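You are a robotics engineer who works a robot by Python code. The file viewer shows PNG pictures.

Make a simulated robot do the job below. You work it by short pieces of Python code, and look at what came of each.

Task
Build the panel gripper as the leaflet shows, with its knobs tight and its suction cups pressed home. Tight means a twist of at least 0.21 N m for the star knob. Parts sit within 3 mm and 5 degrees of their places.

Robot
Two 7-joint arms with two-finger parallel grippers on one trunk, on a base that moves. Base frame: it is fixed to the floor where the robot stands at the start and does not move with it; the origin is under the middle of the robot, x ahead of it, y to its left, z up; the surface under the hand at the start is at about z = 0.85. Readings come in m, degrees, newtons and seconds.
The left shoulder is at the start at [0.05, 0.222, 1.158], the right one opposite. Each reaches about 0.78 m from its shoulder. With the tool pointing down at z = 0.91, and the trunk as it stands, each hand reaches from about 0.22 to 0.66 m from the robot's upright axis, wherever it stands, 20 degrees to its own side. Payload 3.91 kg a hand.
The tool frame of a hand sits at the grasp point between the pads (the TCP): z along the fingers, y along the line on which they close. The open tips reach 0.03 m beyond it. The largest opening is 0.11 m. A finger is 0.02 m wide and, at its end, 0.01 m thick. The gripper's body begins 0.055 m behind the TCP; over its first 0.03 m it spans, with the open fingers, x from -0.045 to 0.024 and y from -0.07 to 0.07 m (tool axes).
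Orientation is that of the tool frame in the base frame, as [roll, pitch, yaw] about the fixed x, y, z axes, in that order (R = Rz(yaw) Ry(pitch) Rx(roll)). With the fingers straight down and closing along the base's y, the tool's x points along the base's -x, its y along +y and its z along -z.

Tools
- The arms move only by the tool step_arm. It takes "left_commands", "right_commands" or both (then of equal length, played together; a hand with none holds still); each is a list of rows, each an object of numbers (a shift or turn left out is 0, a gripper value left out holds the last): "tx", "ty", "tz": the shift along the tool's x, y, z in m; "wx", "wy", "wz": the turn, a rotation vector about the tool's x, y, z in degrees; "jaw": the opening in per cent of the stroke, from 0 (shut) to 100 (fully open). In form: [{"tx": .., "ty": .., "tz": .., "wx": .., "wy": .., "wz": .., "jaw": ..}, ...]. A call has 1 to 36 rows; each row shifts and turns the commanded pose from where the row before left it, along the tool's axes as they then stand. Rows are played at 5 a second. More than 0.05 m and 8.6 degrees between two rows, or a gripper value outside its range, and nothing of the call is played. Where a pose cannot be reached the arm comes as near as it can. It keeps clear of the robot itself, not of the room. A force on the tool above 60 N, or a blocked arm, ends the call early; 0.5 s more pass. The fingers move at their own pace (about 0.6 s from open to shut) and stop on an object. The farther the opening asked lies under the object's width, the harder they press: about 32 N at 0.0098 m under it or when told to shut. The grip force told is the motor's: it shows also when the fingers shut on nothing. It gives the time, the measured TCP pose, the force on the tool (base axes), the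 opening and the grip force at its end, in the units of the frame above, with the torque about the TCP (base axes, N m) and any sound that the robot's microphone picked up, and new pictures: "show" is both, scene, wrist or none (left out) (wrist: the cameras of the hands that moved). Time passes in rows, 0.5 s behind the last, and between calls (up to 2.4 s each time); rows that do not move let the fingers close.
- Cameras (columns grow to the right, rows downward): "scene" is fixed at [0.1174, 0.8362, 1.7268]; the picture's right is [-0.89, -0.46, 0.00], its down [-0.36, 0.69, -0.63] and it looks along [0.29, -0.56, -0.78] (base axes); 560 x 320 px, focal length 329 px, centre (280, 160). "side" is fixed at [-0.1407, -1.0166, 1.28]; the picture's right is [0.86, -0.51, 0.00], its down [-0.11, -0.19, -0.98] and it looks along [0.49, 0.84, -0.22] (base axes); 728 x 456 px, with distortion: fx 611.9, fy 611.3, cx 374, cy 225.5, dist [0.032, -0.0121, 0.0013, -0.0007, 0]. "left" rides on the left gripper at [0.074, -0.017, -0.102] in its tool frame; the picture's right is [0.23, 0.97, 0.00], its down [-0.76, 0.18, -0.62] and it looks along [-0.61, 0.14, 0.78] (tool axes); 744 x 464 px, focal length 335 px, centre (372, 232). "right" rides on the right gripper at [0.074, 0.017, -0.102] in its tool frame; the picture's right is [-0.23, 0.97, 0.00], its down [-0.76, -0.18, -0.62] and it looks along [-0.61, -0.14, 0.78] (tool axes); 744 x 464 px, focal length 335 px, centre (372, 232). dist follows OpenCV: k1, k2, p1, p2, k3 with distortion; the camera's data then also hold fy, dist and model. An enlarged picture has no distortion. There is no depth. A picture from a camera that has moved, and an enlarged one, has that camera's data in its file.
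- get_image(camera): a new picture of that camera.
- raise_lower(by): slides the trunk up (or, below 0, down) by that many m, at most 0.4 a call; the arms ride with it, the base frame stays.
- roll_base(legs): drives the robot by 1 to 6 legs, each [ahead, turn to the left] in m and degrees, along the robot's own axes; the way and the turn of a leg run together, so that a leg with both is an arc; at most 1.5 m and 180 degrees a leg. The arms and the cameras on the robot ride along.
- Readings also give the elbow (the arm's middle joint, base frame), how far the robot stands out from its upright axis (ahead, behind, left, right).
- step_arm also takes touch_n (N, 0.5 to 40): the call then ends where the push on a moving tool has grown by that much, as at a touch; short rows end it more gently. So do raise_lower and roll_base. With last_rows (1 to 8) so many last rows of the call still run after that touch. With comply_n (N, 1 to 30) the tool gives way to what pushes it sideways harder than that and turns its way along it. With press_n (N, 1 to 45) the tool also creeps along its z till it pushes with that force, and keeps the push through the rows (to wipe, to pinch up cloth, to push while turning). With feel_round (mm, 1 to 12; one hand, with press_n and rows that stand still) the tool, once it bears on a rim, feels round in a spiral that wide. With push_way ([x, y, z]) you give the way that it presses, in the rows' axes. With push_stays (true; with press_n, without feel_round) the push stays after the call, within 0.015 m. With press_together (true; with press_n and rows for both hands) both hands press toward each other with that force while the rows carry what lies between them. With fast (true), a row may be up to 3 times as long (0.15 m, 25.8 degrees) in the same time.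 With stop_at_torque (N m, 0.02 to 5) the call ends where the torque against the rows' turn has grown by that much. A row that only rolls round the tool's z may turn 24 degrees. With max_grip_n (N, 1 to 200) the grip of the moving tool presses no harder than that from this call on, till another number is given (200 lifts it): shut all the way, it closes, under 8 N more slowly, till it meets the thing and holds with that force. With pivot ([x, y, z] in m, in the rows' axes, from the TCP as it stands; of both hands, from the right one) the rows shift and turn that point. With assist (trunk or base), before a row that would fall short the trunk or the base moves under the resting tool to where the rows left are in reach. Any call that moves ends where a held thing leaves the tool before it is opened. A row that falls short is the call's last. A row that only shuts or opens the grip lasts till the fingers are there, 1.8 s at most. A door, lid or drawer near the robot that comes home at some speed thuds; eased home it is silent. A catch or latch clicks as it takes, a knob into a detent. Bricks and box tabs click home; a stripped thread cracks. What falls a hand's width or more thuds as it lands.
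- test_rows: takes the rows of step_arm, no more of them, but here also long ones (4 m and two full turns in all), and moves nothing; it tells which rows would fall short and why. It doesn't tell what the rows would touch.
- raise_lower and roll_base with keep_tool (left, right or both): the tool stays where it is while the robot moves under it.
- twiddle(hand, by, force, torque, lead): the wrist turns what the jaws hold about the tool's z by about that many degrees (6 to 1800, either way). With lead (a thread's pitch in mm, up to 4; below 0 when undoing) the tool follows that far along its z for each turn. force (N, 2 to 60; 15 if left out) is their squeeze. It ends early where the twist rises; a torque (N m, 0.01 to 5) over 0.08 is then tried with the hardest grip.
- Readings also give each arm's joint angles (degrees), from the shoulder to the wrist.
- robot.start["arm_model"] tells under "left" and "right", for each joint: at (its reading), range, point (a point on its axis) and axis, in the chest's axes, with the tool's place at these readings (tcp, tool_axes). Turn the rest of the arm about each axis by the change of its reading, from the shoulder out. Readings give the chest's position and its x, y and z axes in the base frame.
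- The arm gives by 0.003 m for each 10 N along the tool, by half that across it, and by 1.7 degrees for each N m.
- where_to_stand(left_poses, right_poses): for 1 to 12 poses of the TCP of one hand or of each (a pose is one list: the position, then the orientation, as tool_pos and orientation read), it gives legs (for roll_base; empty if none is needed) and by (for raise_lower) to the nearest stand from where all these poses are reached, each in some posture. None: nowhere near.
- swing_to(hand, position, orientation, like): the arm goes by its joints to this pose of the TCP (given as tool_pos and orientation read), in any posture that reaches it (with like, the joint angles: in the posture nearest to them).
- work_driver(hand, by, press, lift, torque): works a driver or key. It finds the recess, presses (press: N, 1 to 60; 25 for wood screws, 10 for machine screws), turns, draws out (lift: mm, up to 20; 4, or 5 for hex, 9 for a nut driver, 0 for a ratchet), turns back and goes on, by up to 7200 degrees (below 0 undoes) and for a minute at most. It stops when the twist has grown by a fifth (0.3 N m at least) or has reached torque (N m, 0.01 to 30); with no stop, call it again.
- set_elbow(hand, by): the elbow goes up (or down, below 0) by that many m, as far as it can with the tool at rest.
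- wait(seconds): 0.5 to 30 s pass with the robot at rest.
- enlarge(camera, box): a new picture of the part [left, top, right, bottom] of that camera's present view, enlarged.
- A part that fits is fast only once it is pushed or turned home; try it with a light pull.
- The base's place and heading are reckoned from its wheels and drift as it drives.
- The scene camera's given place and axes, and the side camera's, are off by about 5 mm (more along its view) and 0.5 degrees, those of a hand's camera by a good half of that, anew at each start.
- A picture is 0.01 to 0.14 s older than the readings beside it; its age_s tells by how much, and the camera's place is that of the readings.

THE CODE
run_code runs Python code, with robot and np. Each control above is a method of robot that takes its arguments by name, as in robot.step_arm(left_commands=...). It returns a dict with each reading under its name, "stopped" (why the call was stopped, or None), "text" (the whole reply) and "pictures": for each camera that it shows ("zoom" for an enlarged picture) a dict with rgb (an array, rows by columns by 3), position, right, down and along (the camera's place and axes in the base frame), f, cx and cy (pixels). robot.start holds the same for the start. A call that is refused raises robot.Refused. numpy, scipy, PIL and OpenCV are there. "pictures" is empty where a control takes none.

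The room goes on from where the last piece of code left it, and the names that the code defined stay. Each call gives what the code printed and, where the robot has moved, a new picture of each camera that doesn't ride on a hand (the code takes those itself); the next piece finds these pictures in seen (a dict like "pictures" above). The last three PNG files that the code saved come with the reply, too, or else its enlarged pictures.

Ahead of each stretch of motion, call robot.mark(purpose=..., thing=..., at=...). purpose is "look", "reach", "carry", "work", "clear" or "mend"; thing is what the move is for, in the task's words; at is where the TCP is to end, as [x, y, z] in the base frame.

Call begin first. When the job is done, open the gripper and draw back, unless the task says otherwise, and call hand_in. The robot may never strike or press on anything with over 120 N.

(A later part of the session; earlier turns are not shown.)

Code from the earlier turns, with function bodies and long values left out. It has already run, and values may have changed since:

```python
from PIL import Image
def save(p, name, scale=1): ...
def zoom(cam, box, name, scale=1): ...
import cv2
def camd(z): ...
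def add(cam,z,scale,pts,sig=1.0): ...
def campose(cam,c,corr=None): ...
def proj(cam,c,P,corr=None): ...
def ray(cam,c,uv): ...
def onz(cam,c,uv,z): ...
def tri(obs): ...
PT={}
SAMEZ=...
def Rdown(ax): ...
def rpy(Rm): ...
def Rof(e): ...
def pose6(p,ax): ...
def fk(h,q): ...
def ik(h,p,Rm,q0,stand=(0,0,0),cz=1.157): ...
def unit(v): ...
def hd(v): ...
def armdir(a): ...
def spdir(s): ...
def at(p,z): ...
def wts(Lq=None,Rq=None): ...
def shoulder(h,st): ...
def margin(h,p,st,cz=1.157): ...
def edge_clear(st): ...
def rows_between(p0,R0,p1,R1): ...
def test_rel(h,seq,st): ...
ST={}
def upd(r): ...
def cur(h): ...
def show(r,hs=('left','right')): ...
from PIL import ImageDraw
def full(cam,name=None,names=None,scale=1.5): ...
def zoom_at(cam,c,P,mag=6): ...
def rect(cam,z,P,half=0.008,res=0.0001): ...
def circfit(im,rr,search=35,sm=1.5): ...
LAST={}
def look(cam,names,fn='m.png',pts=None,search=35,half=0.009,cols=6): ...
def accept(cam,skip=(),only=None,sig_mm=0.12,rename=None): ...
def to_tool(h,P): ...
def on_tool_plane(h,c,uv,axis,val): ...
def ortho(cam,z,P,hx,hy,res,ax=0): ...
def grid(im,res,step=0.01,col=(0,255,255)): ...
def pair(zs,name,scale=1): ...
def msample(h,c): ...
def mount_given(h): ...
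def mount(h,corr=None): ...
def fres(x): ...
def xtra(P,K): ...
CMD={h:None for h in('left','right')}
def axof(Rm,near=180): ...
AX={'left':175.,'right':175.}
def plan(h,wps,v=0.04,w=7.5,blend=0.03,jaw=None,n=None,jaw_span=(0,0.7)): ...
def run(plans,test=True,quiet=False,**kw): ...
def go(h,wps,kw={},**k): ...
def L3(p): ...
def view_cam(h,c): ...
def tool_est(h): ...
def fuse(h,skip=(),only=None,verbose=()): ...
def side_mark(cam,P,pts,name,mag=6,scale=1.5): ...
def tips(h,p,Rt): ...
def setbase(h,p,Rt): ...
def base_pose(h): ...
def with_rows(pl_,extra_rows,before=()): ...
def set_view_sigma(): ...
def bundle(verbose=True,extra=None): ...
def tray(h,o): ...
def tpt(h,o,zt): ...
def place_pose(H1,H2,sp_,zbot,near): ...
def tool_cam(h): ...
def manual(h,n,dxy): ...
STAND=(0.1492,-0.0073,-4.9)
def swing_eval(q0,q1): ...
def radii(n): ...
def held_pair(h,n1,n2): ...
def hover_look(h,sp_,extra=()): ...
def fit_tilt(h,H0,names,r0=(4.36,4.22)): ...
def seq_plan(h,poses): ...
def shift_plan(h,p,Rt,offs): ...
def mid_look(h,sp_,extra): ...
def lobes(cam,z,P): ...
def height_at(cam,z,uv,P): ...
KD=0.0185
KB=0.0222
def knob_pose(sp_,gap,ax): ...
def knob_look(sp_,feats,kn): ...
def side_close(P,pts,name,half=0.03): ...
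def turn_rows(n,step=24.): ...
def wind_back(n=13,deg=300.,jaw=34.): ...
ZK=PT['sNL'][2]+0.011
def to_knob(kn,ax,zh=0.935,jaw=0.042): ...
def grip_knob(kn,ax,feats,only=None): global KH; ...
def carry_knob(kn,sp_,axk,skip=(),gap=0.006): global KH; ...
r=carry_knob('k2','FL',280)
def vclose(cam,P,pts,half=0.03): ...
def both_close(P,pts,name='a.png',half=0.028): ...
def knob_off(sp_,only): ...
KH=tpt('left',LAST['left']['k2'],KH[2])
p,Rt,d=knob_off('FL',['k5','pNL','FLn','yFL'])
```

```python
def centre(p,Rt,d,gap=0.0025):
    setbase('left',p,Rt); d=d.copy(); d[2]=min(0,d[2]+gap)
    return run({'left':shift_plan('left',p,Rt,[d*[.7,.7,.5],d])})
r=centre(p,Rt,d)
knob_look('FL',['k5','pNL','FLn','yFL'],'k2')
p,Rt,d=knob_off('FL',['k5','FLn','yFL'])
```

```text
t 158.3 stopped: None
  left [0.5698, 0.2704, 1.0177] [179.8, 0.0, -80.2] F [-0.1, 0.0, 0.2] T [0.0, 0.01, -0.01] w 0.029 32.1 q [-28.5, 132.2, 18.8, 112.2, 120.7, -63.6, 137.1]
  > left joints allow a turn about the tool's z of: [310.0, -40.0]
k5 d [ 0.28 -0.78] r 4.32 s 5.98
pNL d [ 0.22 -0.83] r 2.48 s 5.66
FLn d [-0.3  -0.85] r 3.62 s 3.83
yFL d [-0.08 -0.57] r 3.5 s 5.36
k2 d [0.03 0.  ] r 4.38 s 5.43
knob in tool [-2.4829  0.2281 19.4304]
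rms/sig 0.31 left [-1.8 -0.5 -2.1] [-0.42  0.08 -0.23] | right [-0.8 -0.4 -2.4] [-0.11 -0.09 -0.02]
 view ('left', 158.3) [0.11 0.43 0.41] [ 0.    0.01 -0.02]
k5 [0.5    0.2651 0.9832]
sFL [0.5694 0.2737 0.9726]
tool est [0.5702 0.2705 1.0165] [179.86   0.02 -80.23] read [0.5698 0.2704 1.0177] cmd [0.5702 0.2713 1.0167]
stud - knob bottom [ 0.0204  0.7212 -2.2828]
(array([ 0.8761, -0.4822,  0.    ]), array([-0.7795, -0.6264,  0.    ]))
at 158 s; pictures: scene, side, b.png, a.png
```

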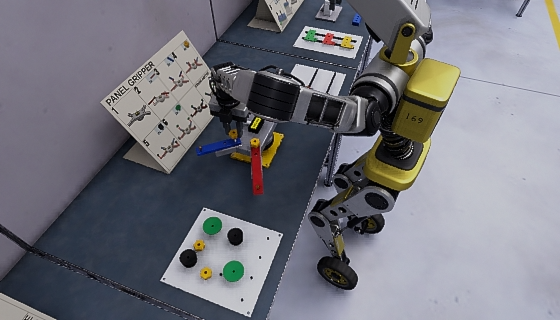

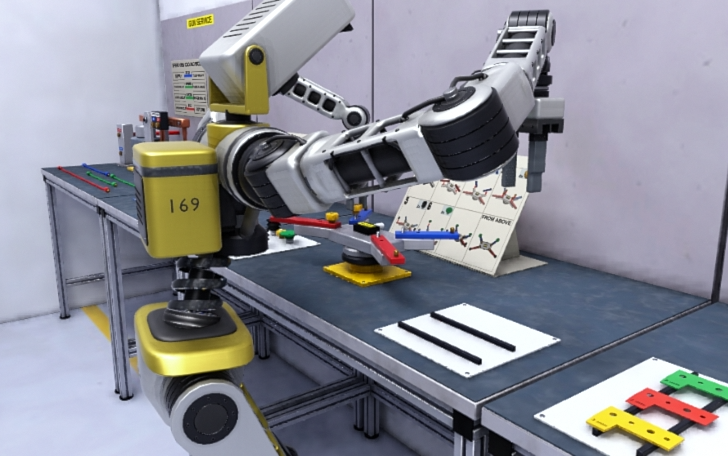

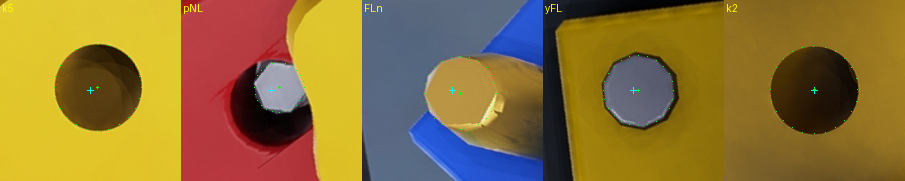

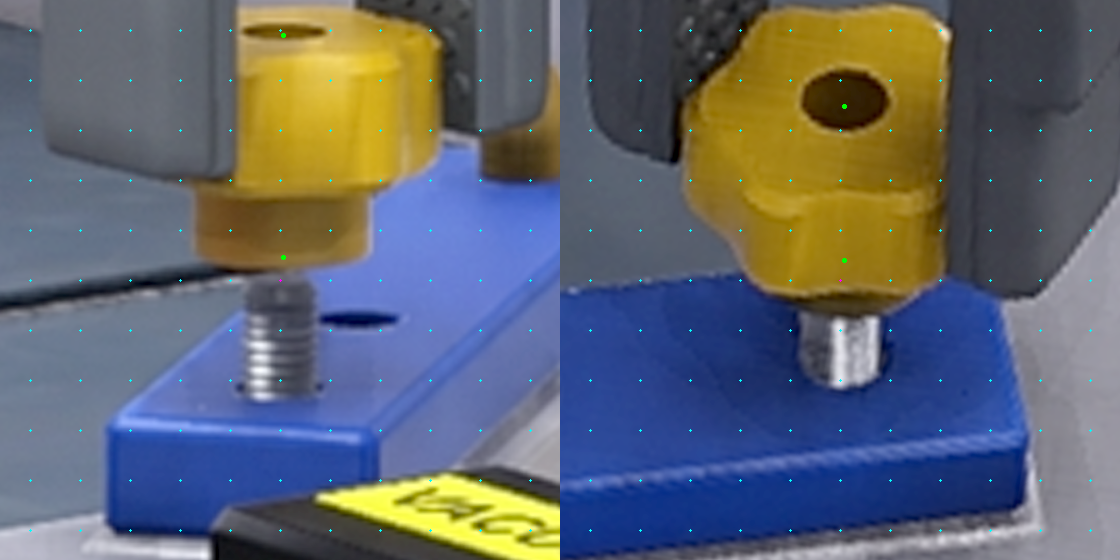

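```python
def brief(r): print('  t',r['clock'],r['stopped'],r['left_tool_pos'],'F',r['left_wrist_force'],'T',r['left_torque'],'w',r['left_grip_width'],'q',r['left_joint angles'],[l for l in r['text'].split('\n') if 'sound' in l.lower() or 'hear' in l.lower() or 'rolled' in l or 'strokes' in l])
def start_knob(sp_,p,Rt,d,deg=300.):
    robot.mark(purpose='work',thing='star knob',at=L3(at(PT['s'+sp_],ZK+KH[2])))
    dt=d@Rt; n=3+int(-d[2]/0.0015)
    r=upd(robot.step_arm(left_commands=[{'tx':float(dt[0]),'ty':float(dt[1]),'tz':0.001}]+[{}]*n,press_n=5)); brief(r); CMD['left']=None
    sunk=PT['s'+sp_][2]-(r['left_tool_pos'][2]-KH[2]-KB); print('sunk mm',sunk*1000)
    if sunk<0.0035: return None
    r=upd(robot.step_arm(left_commands=turn_rows(13,deg/13),press_n=4,stop_at_torque=0.2,pivot=[float(KH[0]),0.,0.])); brief(r)
    return r
r=start_knob('FL',p,Rt,d)
both_close(PT['sFL'],[])
```

```text
t 159.5 None [0.57, 0.2713, 1.0077] F [-0.3, 0.6, 4.6] T [-0.03, -0.02, 0.01] w 0.029 q [-29.6, 132.0, 18.4, 112.5, 119.7, -62.1, 137.4] []
sunk mm 6.513553488789237
  t 162.9 None [0.5714, 0.2728, 1.0074] F [1.1, -1.4, 1.8] T [-0.05, 0.04, 0.03] w 0.029 q [-45.1, 117.4, 43.0, 112.0, 105.9, -78.1, -155.9] []
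at 163 s; pictures: scene, side, a.png
```

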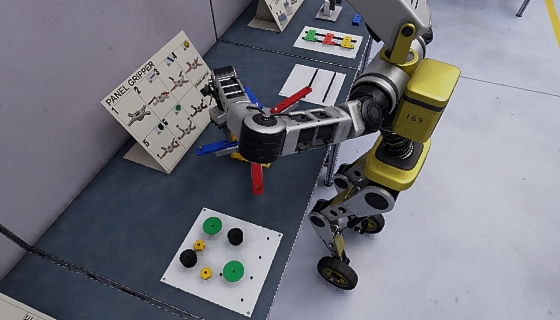

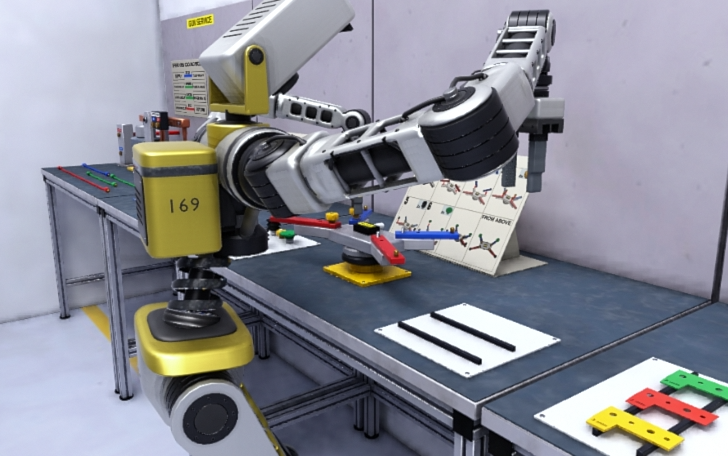

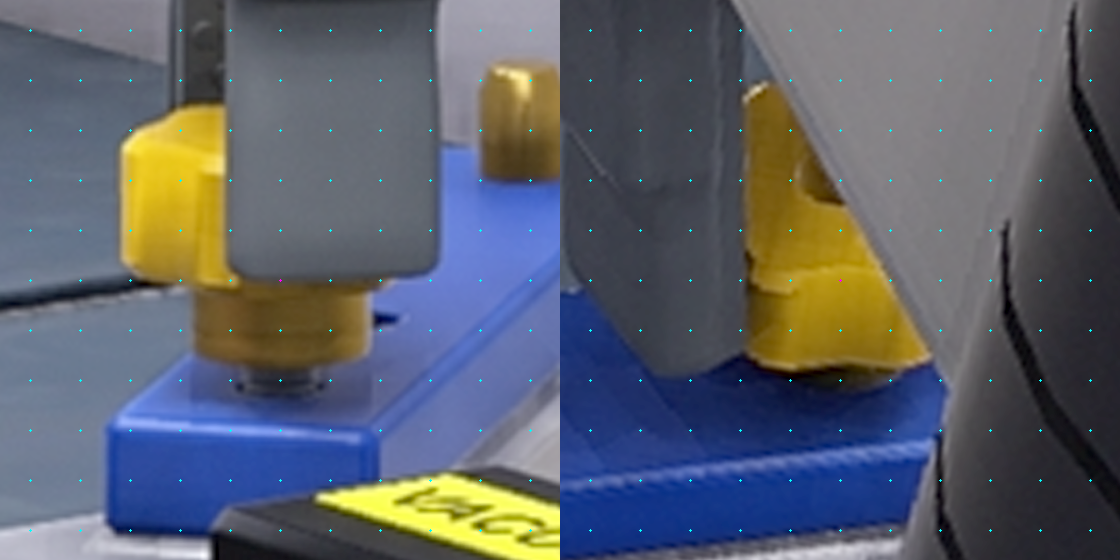

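```python
def stroke(first=False,deg=300.,n=13):
    rows=[{'jaw':34.,**({'tx':float(KH[0])} if first else {})}]+[{'wz':-deg/n} for _ in range(n)]+[{'jaw':0.}]
    r=upd(robot.step_arm(left_commands=rows)); brief(r)
    if r['stopped']: return r
    r=upd(robot.step_arm(left_commands=[{'wz':deg/n,'tz':0.00125*deg/n/360} for _ in range(n)],stop_at_torque=0.15)); brief(r); return r
for i in range(3):
    r=stroke(first=(i==0))
    if r['stopped']: break
both_close(PT['sFL'],[]); pl=full('left','b.png')
```

```text
t 166.6 None [0.5693, 0.274, 1.0059] F [-1.4, 0.5, 1.1] T [-0.03, 0.04, -0.01] w 0.029 q [-28.9, 133.7, 16.0, 112.5, 121.1, -60.4, 136.5] []
  t 169.7 None [0.5691, 0.2735, 1.0049] F [-0.3, -0.9, 2.8] T [-0.07, -0.01, 0.02] w 0.029 q [-46.8, 116.1, 44.9, 112.7, 104.6, -79.0, -155.4] []
  t 173.6 None [0.5704, 0.274, 1.0036] F [0.2, -0.3, -0.1] T [0.01, 0.01, 0.04] w 0.029 q [-29.6, 132.6, 17.4, 112.4, 120.0, -61.5, 136.8] []
  t 176.8 None [0.5699, 0.2748, 1.0029] F [0.4, -2.8, 1.9] T [-0.32, -0.06, 0.01] w 0.029 q [-45.8, 116.2, 43.9, 112.7, 105.1, -78.6, -155.6] []
  t 180.5 None [0.5704, 0.2749, 1.0025] F [-1.8, -0.2, -0.1] T [0.01, 0.02, 0.05] w 0.029 q [-30.0, 132.0, 17.9, 112.5, 119.2, -61.6, 137.5] []
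  t 183.5 None [0.5675, 0.2733, 1.0018] F [-0.3, 1.0, -0.2] T [-0.25, -0.04, 0.01] w 0.029 q [-46.6, 116.1, 44.9, 112.7, 104.8, -79.0, -155.2] []
at 184 s; pictures: scene, side, a.png, b.png
```

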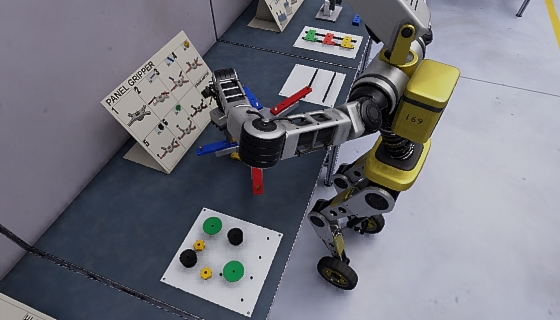

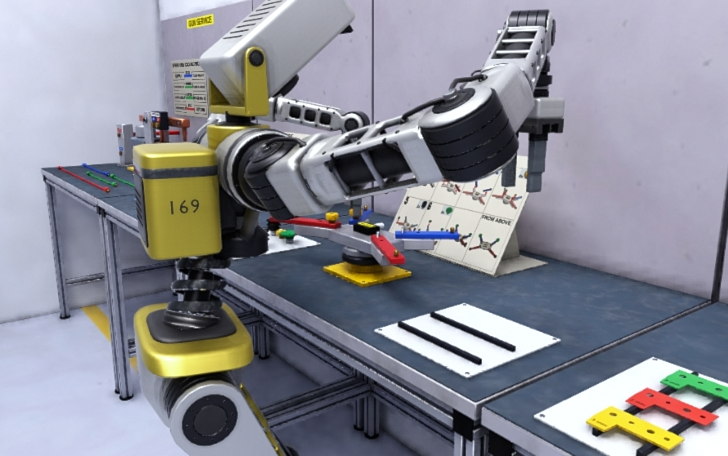

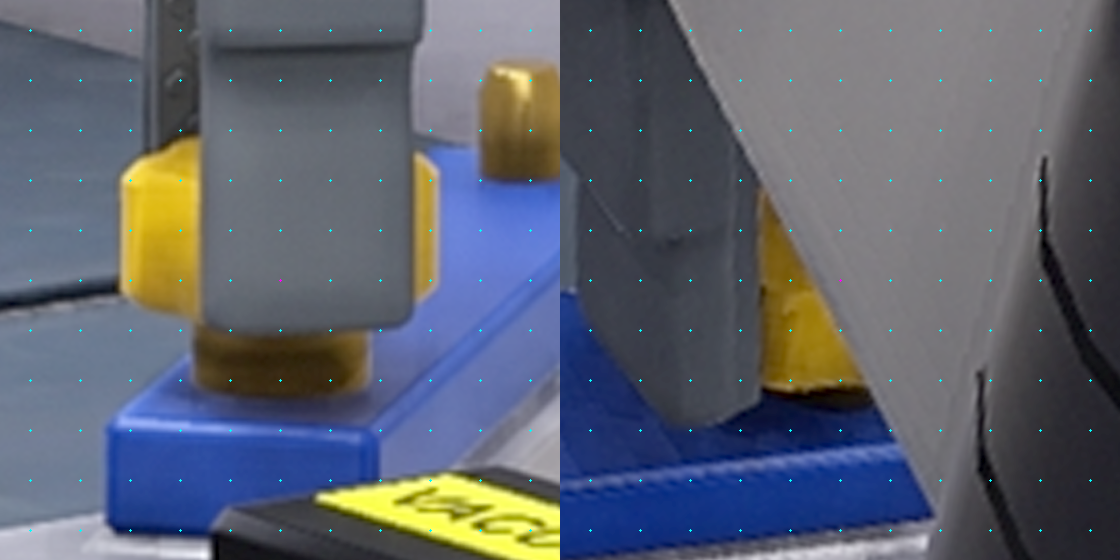

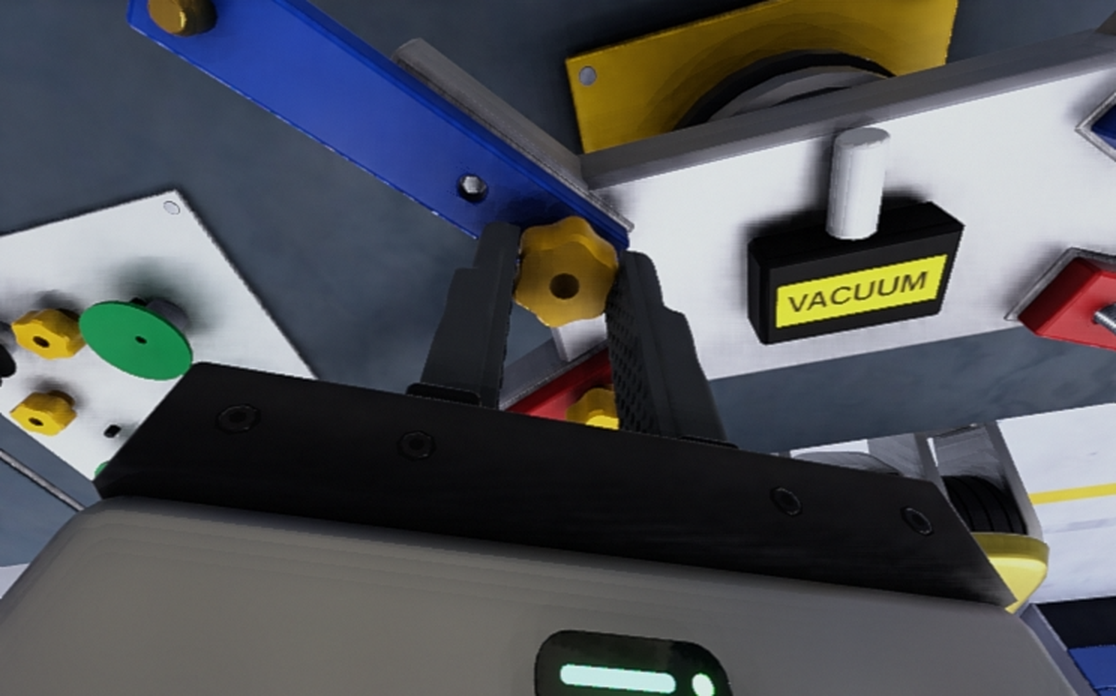

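```python
def tighten(back=300.):
    n=int(np.ceil(back/23.5))
    r=upd(robot.step_arm(left_commands=[{'jaw':34.}]+[{'wz':-back/n} for _ in range(n)])); brief(r)
    r=upd(robot.twiddle(hand='left',by=600,force=20,torque=0.32,lead=1.25)); brief(r); CMD['left']=None; return r
r=tighten()
both_close(PT['sFL'],[]); pl=full('left','b.png',list(PT)); print(r['left_orientation'],r['left_elbow'])
```

```text
t 187.1 None [0.5695, 0.2749, 1.0004] F [-0.2, 0.1, 0.5] T [-0.02, 0.03, 0.02] w 0.037 q [-30.4, 131.6, 18.3, 112.7, 118.4, -61.8, 138.1] []
  t 202.0 the twist at the wrist rose to the torque asked for [0.5692, 0.2731, 1.0009] F [0.5, -0.6, 0.4] T [0.0, 0.04, -0.01] w 0.0455 q [-39.5, 120.4, 34.2, 112.9, 108.3, -72.9, -62.0] ['fingers rolled: 241.0', 'strokes: 3']
[179.9, 0.2, 74.5] [0.3552, 0.4527, 1.268]
at 202 s; pictures: scene, side, a.png, b.png
```

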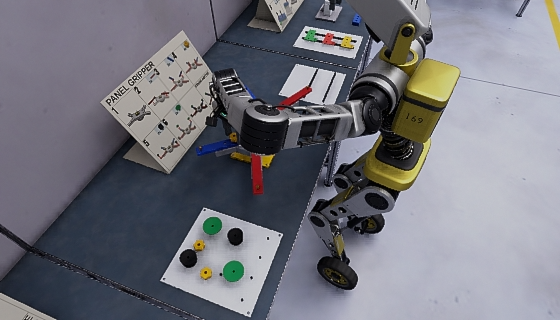

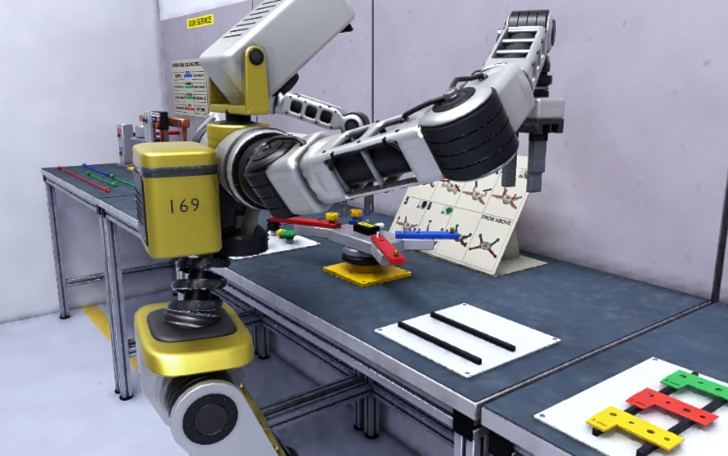

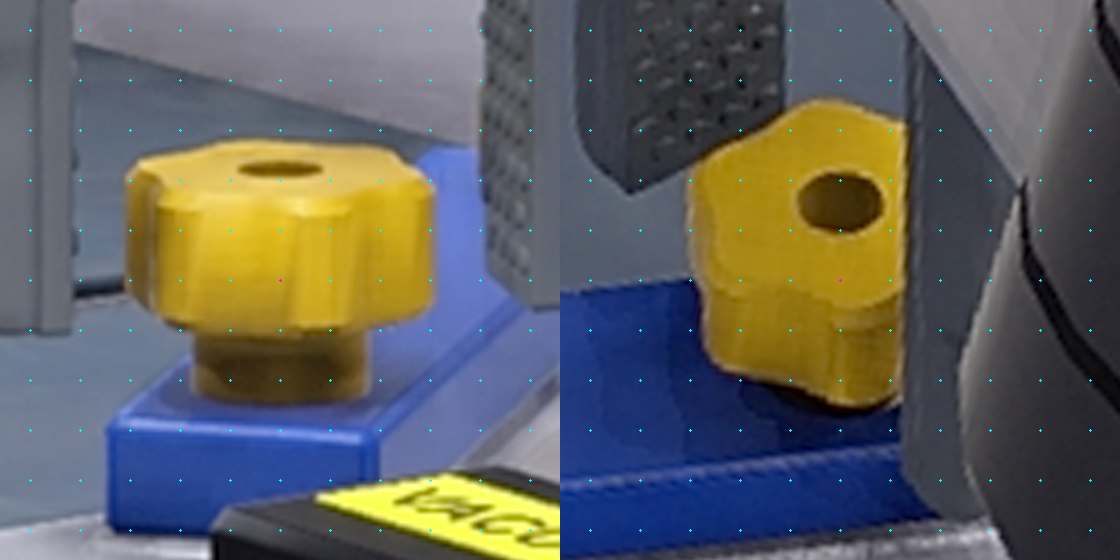

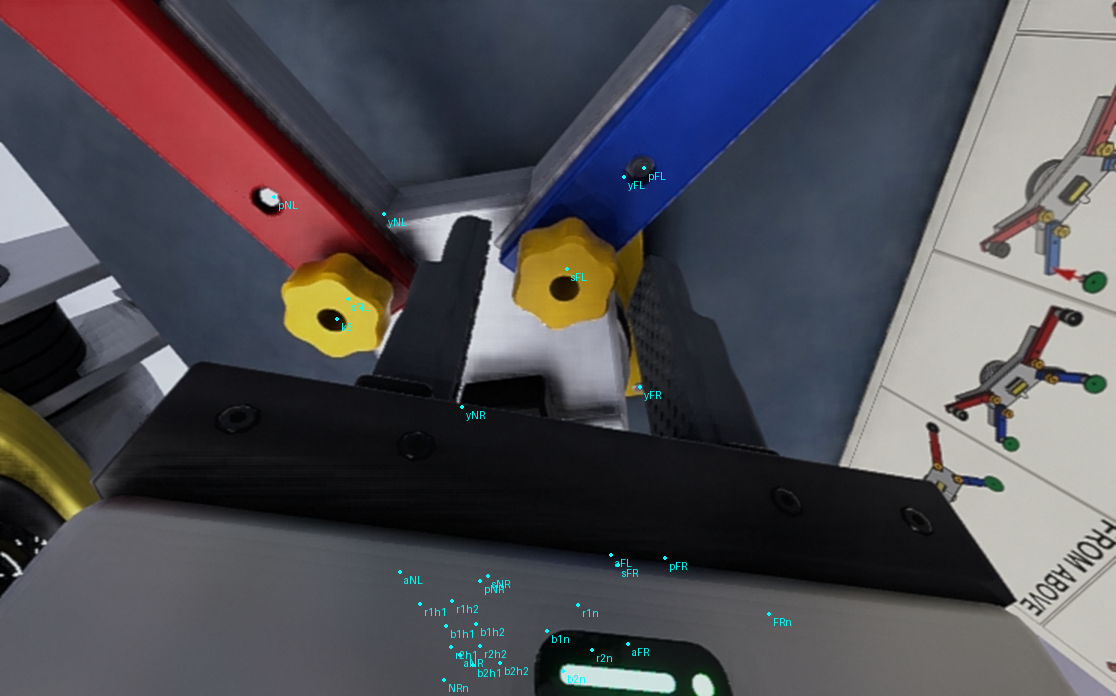

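```python
AX['left']=74.5
PT['k6']=at(PT['sFL'],PT['k5'][2])
o=look('left',['k5','k6','pNL'],'c.png'); accept('left',only=['k5','k6']); o=look('scene',['k6'],'b.png'); accept('scene',sig_mm=0.15)
SAMEZ.append(['k5','k6']); bundle(verbose=['k5','k6','sNL','sFL']); p,Rt=tool_est('left'); setbase('left',p,Rt)
def test_seq(seq):
    p,Rm=base_pose('left'); a=axof(Rm,AX['left']); rows=[]
    for q,ax in seq:
        n=int(np.ceil(max(abs(ax-a)/100,1)))
        for k in range(1,n+1):
            p1=p+(np.array(q)-p)/(n-k+1); a1=a+(ax-a)/(n-k+1); R1=Rdown(a1); rows.append(rows_between(p,Rm,p1,R1)); p,Rm,a=p1,R1,a1
    return robot.test_rows(left_commands=rows)['text']
for s_,axk in(('NR',250),('FR',265)):
    print(s_,test_seq([(at(p,1.045),74.5),(at(PT['k3'],1.045),178),(at(PT['k3'],0.894),178),(at(PT['k3'],1.048),190),(at(PT['s'+s_],1.048),axk),(at(PT['s'+s_],1.0),axk),(at(PT['s'+s_],1.0),axk-300)]))
qc=np.array(ST['left_joint angles']); ql,e=ik('left',at(p,1.08),Rdown(74.5),qc,STAND); print(ql.round(0))
for seed in ([90,95,-95,85,95,-90,-10],[70,95,-80,85,95,-85,-10],[110,95,-110,85,95,-90,-10]):
    qg,e=ik('left',at(PT['k3'],1.06),Rdown(178),np.array(seed),STAND); print(qg.round(0),e,np.round(swing_eval(ql,qg),3))
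```

```text
k5 d [-1.4  -0.52] r 4.4 s 6.27
k6 d [-0.67 -0.6 ] r 4.4 s 5.0
pNL d [-1.38 -0.4 ] r 2.5 s 6.52
k6 d [ 0.35 -0.38] r 4.25 s 3.82
rms/sig 0.31 left [-1.7 -0.5 -2.1] [-0.42  0.09 -0.23] | right [-0.8 -0.4 -2.5] [-0.11 -0.09 -0.02]
 view ('left', 202.0) [ 0.8   0.01 -0.56] [ 0.   -0.02 -0.01]
k5 [0.4999 0.2651 0.9833]
k6 [0.5696 0.2735 0.9833]
sFL [0.5693 0.2737 0.9726]
sNL [0.4999 0.2653 0.9726]
NR every row is in reach
FR every row is in reach
[-32. 122.  38. 109. 116. -84. -65.]
[  96.  102.  -75.   72.   82. -109.  -28.] 0.00017244565440774375 [ 0.094  0.     1.031 13.108]
[  75.  104.  -61.   72.   89. -104.  -28.] 0.00019172520902835624 [ 0.088  0.     1.031 11.186]
[ 110.  101.  -85.   72.   78. -112.  -28.] 0.0002685032653889575 [ 0.099  0.     1.031 14.304]
at 202 s; pictures: scene, side, c.png, b.png
```

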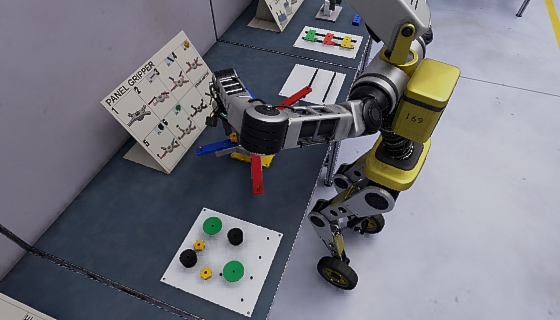

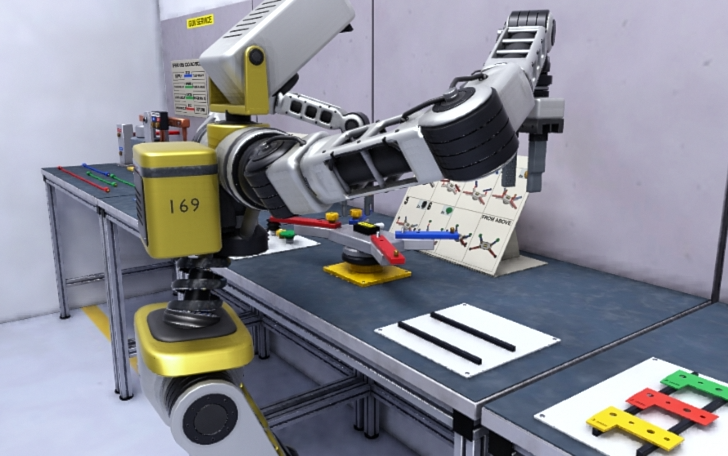

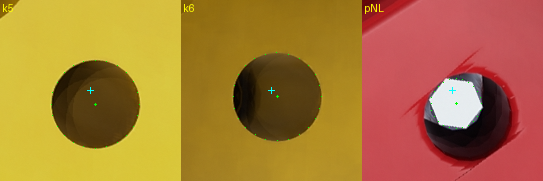

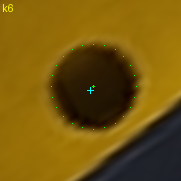

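```python
robot.mark(purpose='reach',thing='star knob',at=L3(at(PT['k3'],PT['k3'][2]+KD)))
r=go('left',[(at(p+[-0.005,0.01,0],1.07),84)],v=0.04)
qg,e=ik('left',at(PT['k3'],1.045),Rdown(178),np.array([92,100,-82,75,85,-100,-28]),STAND); print(qg.round(0),np.round(swing_eval(np.array(ST['left_joint angles']),qg),3))
r=upd(robot.swing_to(hand='left',position=L3(at(PT['k3'],1.045)),orientation=[180.,0.,178.],like=[float(v) for v in qg])); show(r,['left'])
AX['left']=178.; CMD['left']=(at(PT['k3'],1.045),Rdown(178))
r=go('left',[(at(PT['k3'],0.935),178)],jaw=0.042)
pl=full('left','a.png',list(PT)); o=look('left',['k3','c2','g1','k4','kNL','kFL'],'b.png')
```

```text
t 203.2 stopped: None
  left [0.5653, 0.2832, 1.0715] [179.7, 0.1, 83.8] F [-0.8, -0.3, 0.4] T [0.0, 0.04, 0.01] w 0.0455 0.0 q [-29.5, 119.8, 35.6, 110.0, 114.9, -83.3, -56.4]
  > left joints allow a turn about the tool's z of: [120.0, -240.0]
[  94.  103.  -77.   73.   84. -106.  -27.] [ 0.09   0.     1.016 12.243]
t 207.7 stopped: None
  left [0.4371, 0.6442, 1.045] [179.9, -0.2, 177.7] F [-0.1, 0.9, 0.0] T [-0.01, 0.01, 0.01] w 0.0455 0.0 q [87.0, 103.2, -71.6, 73.5, 86.0, -105.1, -27.5]
t 209.1 stopped: None
  left [0.4399, 0.6451, 0.9352] [179.9, -0.3, 177.7] F [-0.3, -0.4, 0.3] T [-0.01, 0.0, 0.0] w 0.042 0.2 q [83.4, 104.6, -91.1, 75.4, 93.4, -83.4, -26.8]
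  > left joints allow a turn about the tool's z of: [140.0, -190.0]
k3 d [-1.12  1.5 ] r 4.38 s 4.52
c2 d [-1.05  1.45] r 2.98 s 4.1
k4 d [-1.07  1.25] r 4.25 s 2.64
kFL d [-0.82  1.75] r 4.12 s 3.19
at 209 s; pictures: scene, side, a.png, b.png
```

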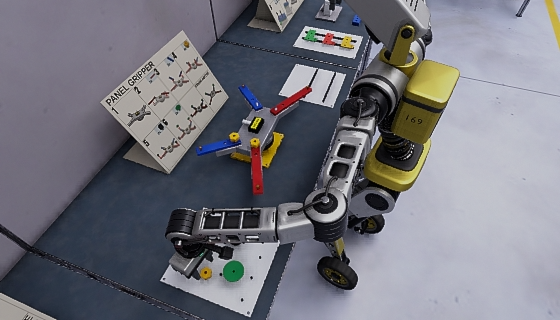

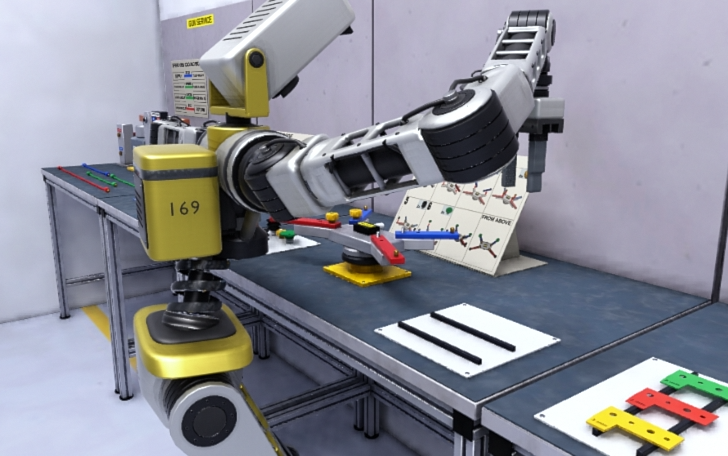

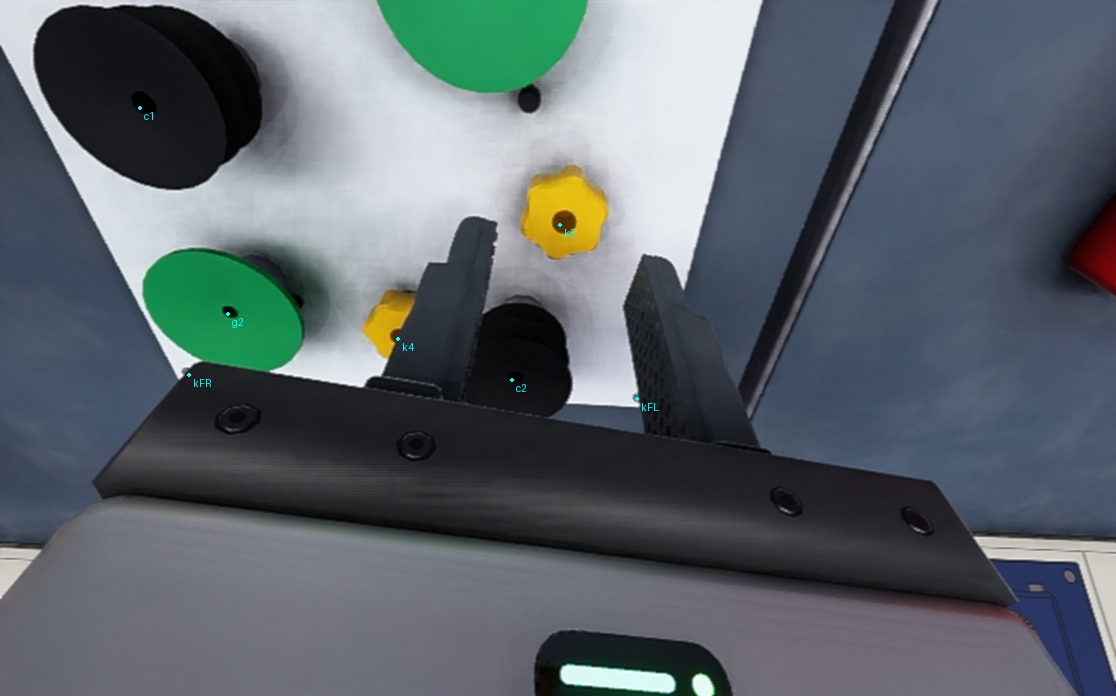

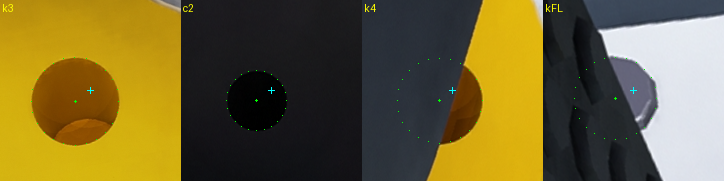

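```python
o=look('scene',['NLn','FLn','k6'],'c.png'); accept('scene',only=['NLn'],sig_mm=0.2)
o=look('left',['k3','c2','c1','g2'],'b.png')
grip_knob('k3',178,['c1','g2'])
```

```text
NLn d [-1.   -0.75] r 3.72 s 3.91
FLn d [ 0.15 -0.07] r 3.85 s 3.58
k6 d [ 0.03 -0.1 ] r 4.2 s 4.73
k3 d [-1.12  1.5 ] r 4.38 s 4.64
c2 d [-1.05  1.45] r 2.98 s 4.39
c1 d [-1.25  1.48] r 2.95 s 5.82
g2 d [-1.   1.2] r 2.92 s 5.81
rms/sig 0.31 left [-1.8 -0.4 -2. ] [-0.41  0.1  -0.24] | right [-0.8 -0.4 -2.4] [-0.11 -0.08 -0.03]
 view ('left', 209.1) [ 0.95 -1.21 -0.12] [-0.    0.02  0.03]
k3 [0.438  0.645  0.8759]
k5 [0.4999 0.2652 0.9833]
tool est [0.4391 0.6445 0.9343] [179.92  -0.19 177.77] read [0.4399 0.6451 0.9352] cmd [0.4382 0.6447 0.935 ]
t 211.2 stopped: None
  left [0.4361, 0.6446, 0.8944] [-179.8, 0.1, 178.1] F [0.0, 0.4, -0.8] T [0.04, -0.03, 0.0] w 0.0292 31.8 q [80.1, 103.5, -97.9, 74.3, 97.4, -73.7, -27.5]
  > left joints allow a turn about the tool's z of: [140.0, -200.0]
k3 d [ 0.22 -0.4 ] r 4.4 s 3.71
c1 d [-0.05 -0.7 ] r 2.95 s 6.17
g2 d [ 0.12 -0.75] r 2.88 s 4.18
at 211 s; pictures: scene, side, c.png, b.png, a.png
```

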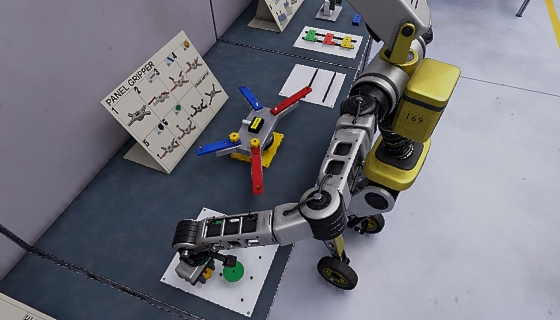

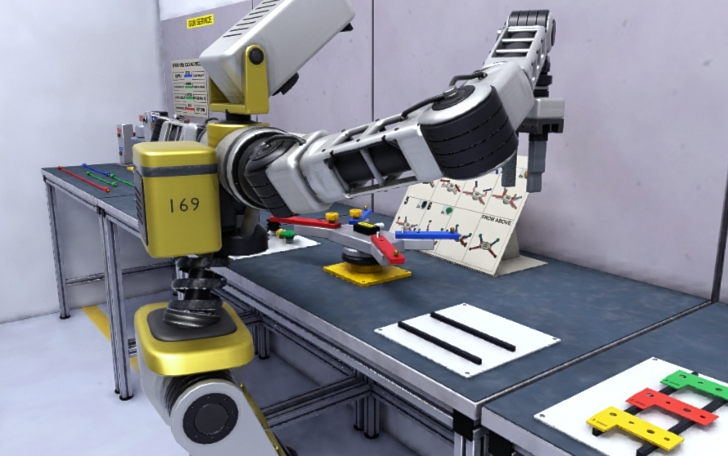

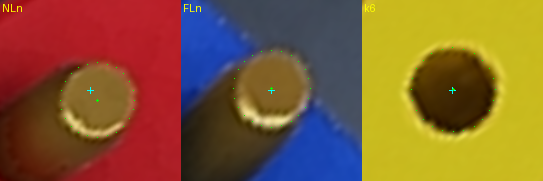

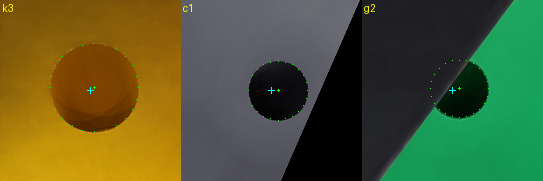

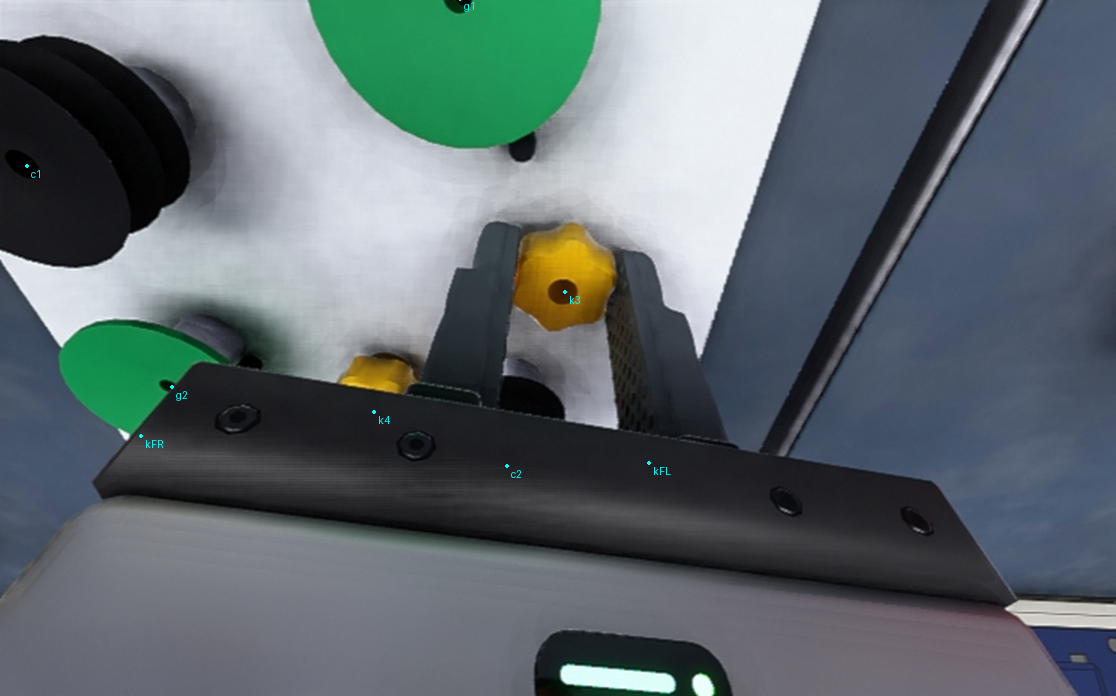

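```python
r=carry_knob('k3','NR',250)
if r: pl=full('left','a.png',list(PT)); knob_look('NR',['sFR','pFR','pNR','k5','k6'],'k3')
```

```text
rms/sig 0.31 left [-1.8 -0.4 -2. ] [-0.41  0.11 -0.25] | right [-0.8 -0.4 -2.4] [-0.11 -0.08 -0.03]
 view ('left', 211.2) [ 0.11  0.41 -0.19] [0.01 0.01 0.01]
k3 [0.438  0.6449 0.8759]
tool est [0.4359 0.6446 0.8942] [-179.93    0.15  178.08] read [0.4361 0.6446 0.8944] cmd [0.438  0.645  0.8944]
knob in tool [-2.188   0.4136 18.3227]
21
t 215.9 stopped: None
  left [0.5251, 0.0855, 1.0217] [-180.0, 0.0, -110.0] F [0.0, 0.0, 0.0] T [-0.03, 0.07, -0.02] w 0.0292 32.3 q [91.2, 40.2, -80.9, 118.6, 95.4, -98.3, 153.9]
  > left joints allow a turn about the tool's z of: [320.0, -20.0]
sFR d [ 0.5  -0.08] r 2.98 s 4.13
pFR d [0.57 0.23] r 2.65 s 5.3
pNR d [0.62 0.1 ] r 2.52 s 4.77
k5 d [ 0.23 -0.5 ] r 4.45 s 1.57
k6 d [-3.28 -2.35] r 4.25 s 0.67
k3 d [0.03 0.13] r 4.38 s 5.47
knob in tool [-2.3138  0.4325 18.3227]
at 216 s; pictures: scene, side, a.png, b.png
```

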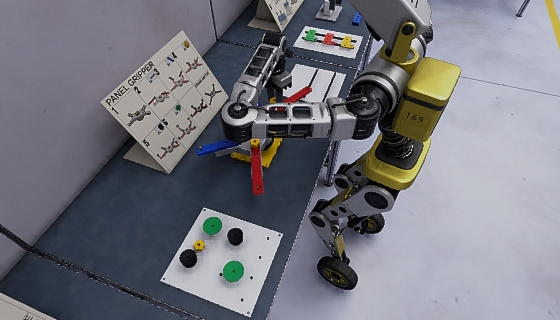

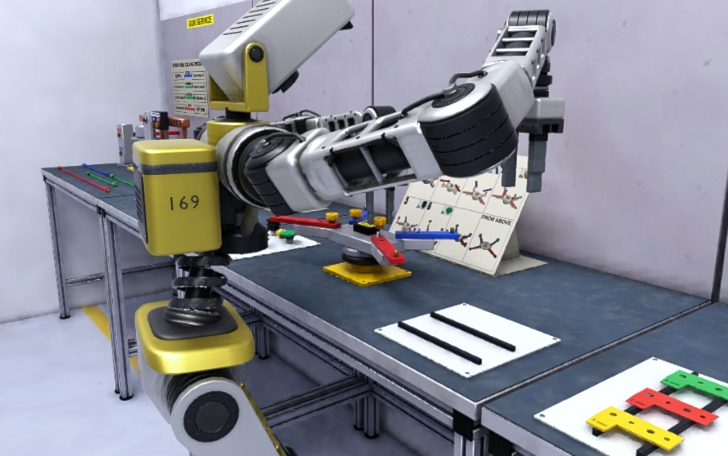

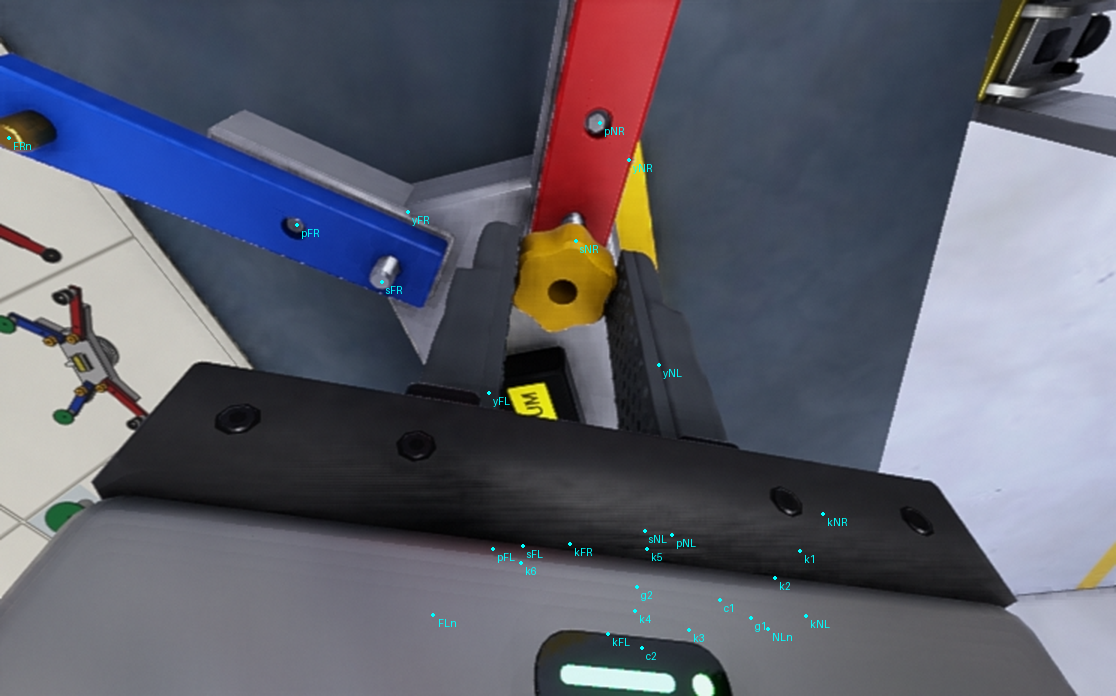

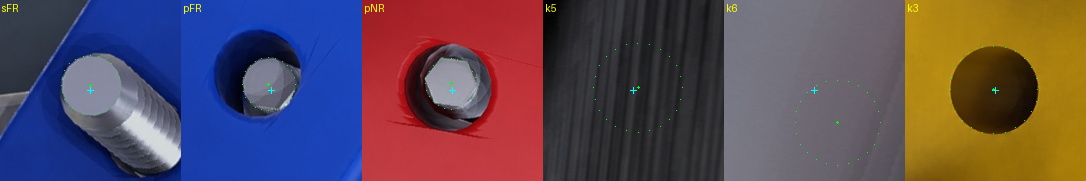

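```python
KH=tpt('left',LAST['left']['k3'],KH[2])
p,Rt,d=knob_off('NR',['sFR','pFR','pNR'])
r=centre(p,Rt,d)
knob_look('NR',['sFR','pFR','pNR'],'k3')
p,Rt,d=knob_off('NR',['sFR','pFR','pNR'])
```

```text
rms/sig 0.31 left [-1.8 -0.4 -2.1] [-0.41  0.11 -0.24] | right [-0.8 -0.4 -2.4] [-0.11 -0.08 -0.03]
 view ('left', 215.9) [-0.55 -0.1   0.15] [-0.    0.01 -0.01]
k5 [0.4999 0.2652 0.9834]
sNR [0.5216 0.0867 0.9726]
tool est [0.525  0.0856 1.02  ] [-179.88    0.16 -109.85] read [0.5251 0.0855 1.0217] cmd [0.5212 0.0845 1.0191]
stud - knob bottom [-3.9094 -1.3081 -6.877 ]
(array([ 0.8574, -0.5146,  0.    ]), array([-0.8802, -0.4746,  0.    ]))
t 216.6 stopped: None
  left [0.5204, 0.0838, 1.0159] [-180.0, 0.1, -110.0] F [0.8, -0.7, 0.7] T [0.02, 0.03, 0.01] w 0.0292 32.0 q [90.7, 40.0, -81.3, 119.5, 94.8, -97.8, 154.9]
  > left joints allow a turn about the tool's z of: [320.0, -20.0]
sFR d [0.75 1.13] r 3.0 s 4.01
pFR d [0.87 1.2 ] r 2.65 s 5.12
pNR d [0.57 1.18] r 2.42 s 4.15
k3 d [0. 0.] r 4.4 s 5.41
knob in tool [-2.3138  0.4325 18.3227]
rms/sig 0.31 left [-1.8 -0.4 -2.1] [-0.41  0.11 -0.25] | right [-0.8 -0.4 -2.5] [-0.11 -0.08 -0.03]
 view ('left', 216.6) [-0.54 -0.89 -0.32] [-0.01  0.01  0.  ]
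k5 [0.4998 0.2652 0.9834]
sNR [0.5216 0.0868 0.9726]
tool est [0.5206 0.0837 1.0155] [-180.      0.23 -109.85] read [0.5204 0.0838 1.0159] cmd [0.5211 0.0843 1.0156]
stud - knob bottom [ 0.5137  0.5585 -2.3297]
(array([ 0.8574, -0.5146,  0.    ]), array([-0.8802, -0.4747,  0.    ]))
at 217 s; pictures: scene, side, b.png, a.png
```

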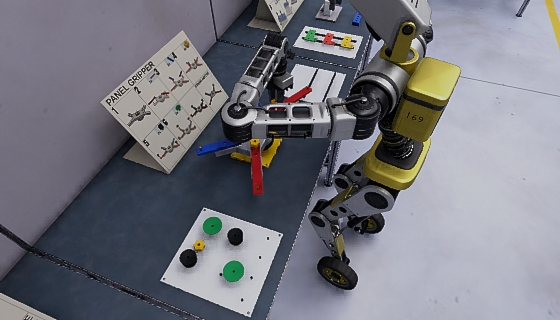

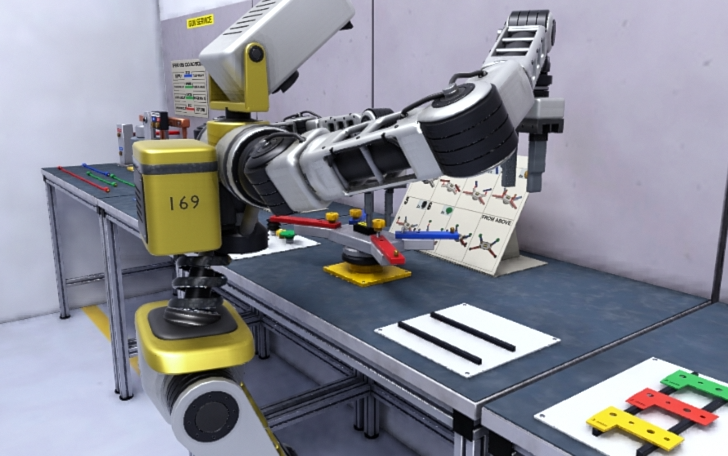

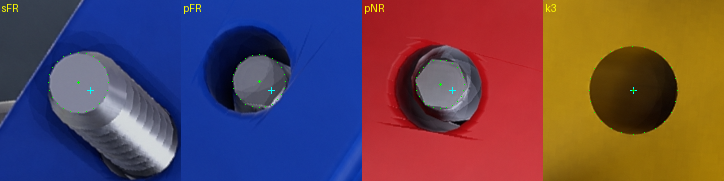

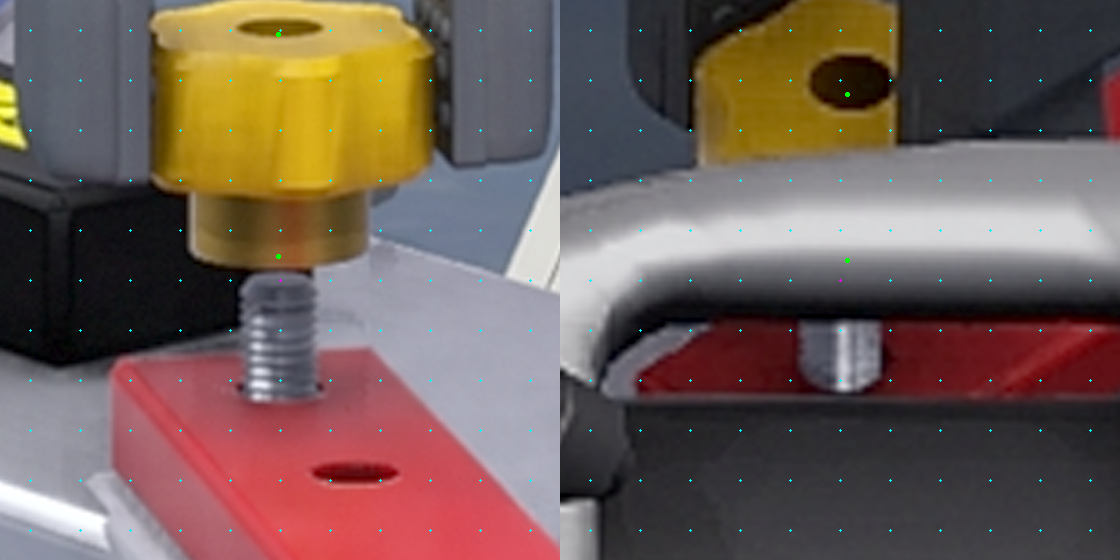

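```python
KH=tpt('left',LAST['left']['k3'],KH[2]-0.0006); d=PT['sNR']-(p+Rt@(KH+[0,0,KB])); print(d*1000)
r=start_knob('NR',p,Rt,d)
both_close(PT['sNR'],[])
```

```text
[ 0.5314  0.912  -2.9284]
  t 217.9 None [0.52, 0.0847, 1.0066] F [1.7, -0.8, 2.0] T [0.05, 0.06, 0.01] w 0.0292 q [89.6, 40.3, -82.0, 119.8, 93.3, -97.0, 154.6] []
sunk mm 5.958123504065882
  t 221.3 None [0.5215, 0.0849, 1.0048] F [0.7, -0.8, 1.5] T [0.04, 0.03, 0.0] w 0.0292 q [82.2, 39.1, -73.9, 119.3, 90.2, -102.8, -145.7] []
at 221 s; pictures: scene, side, a.png
```

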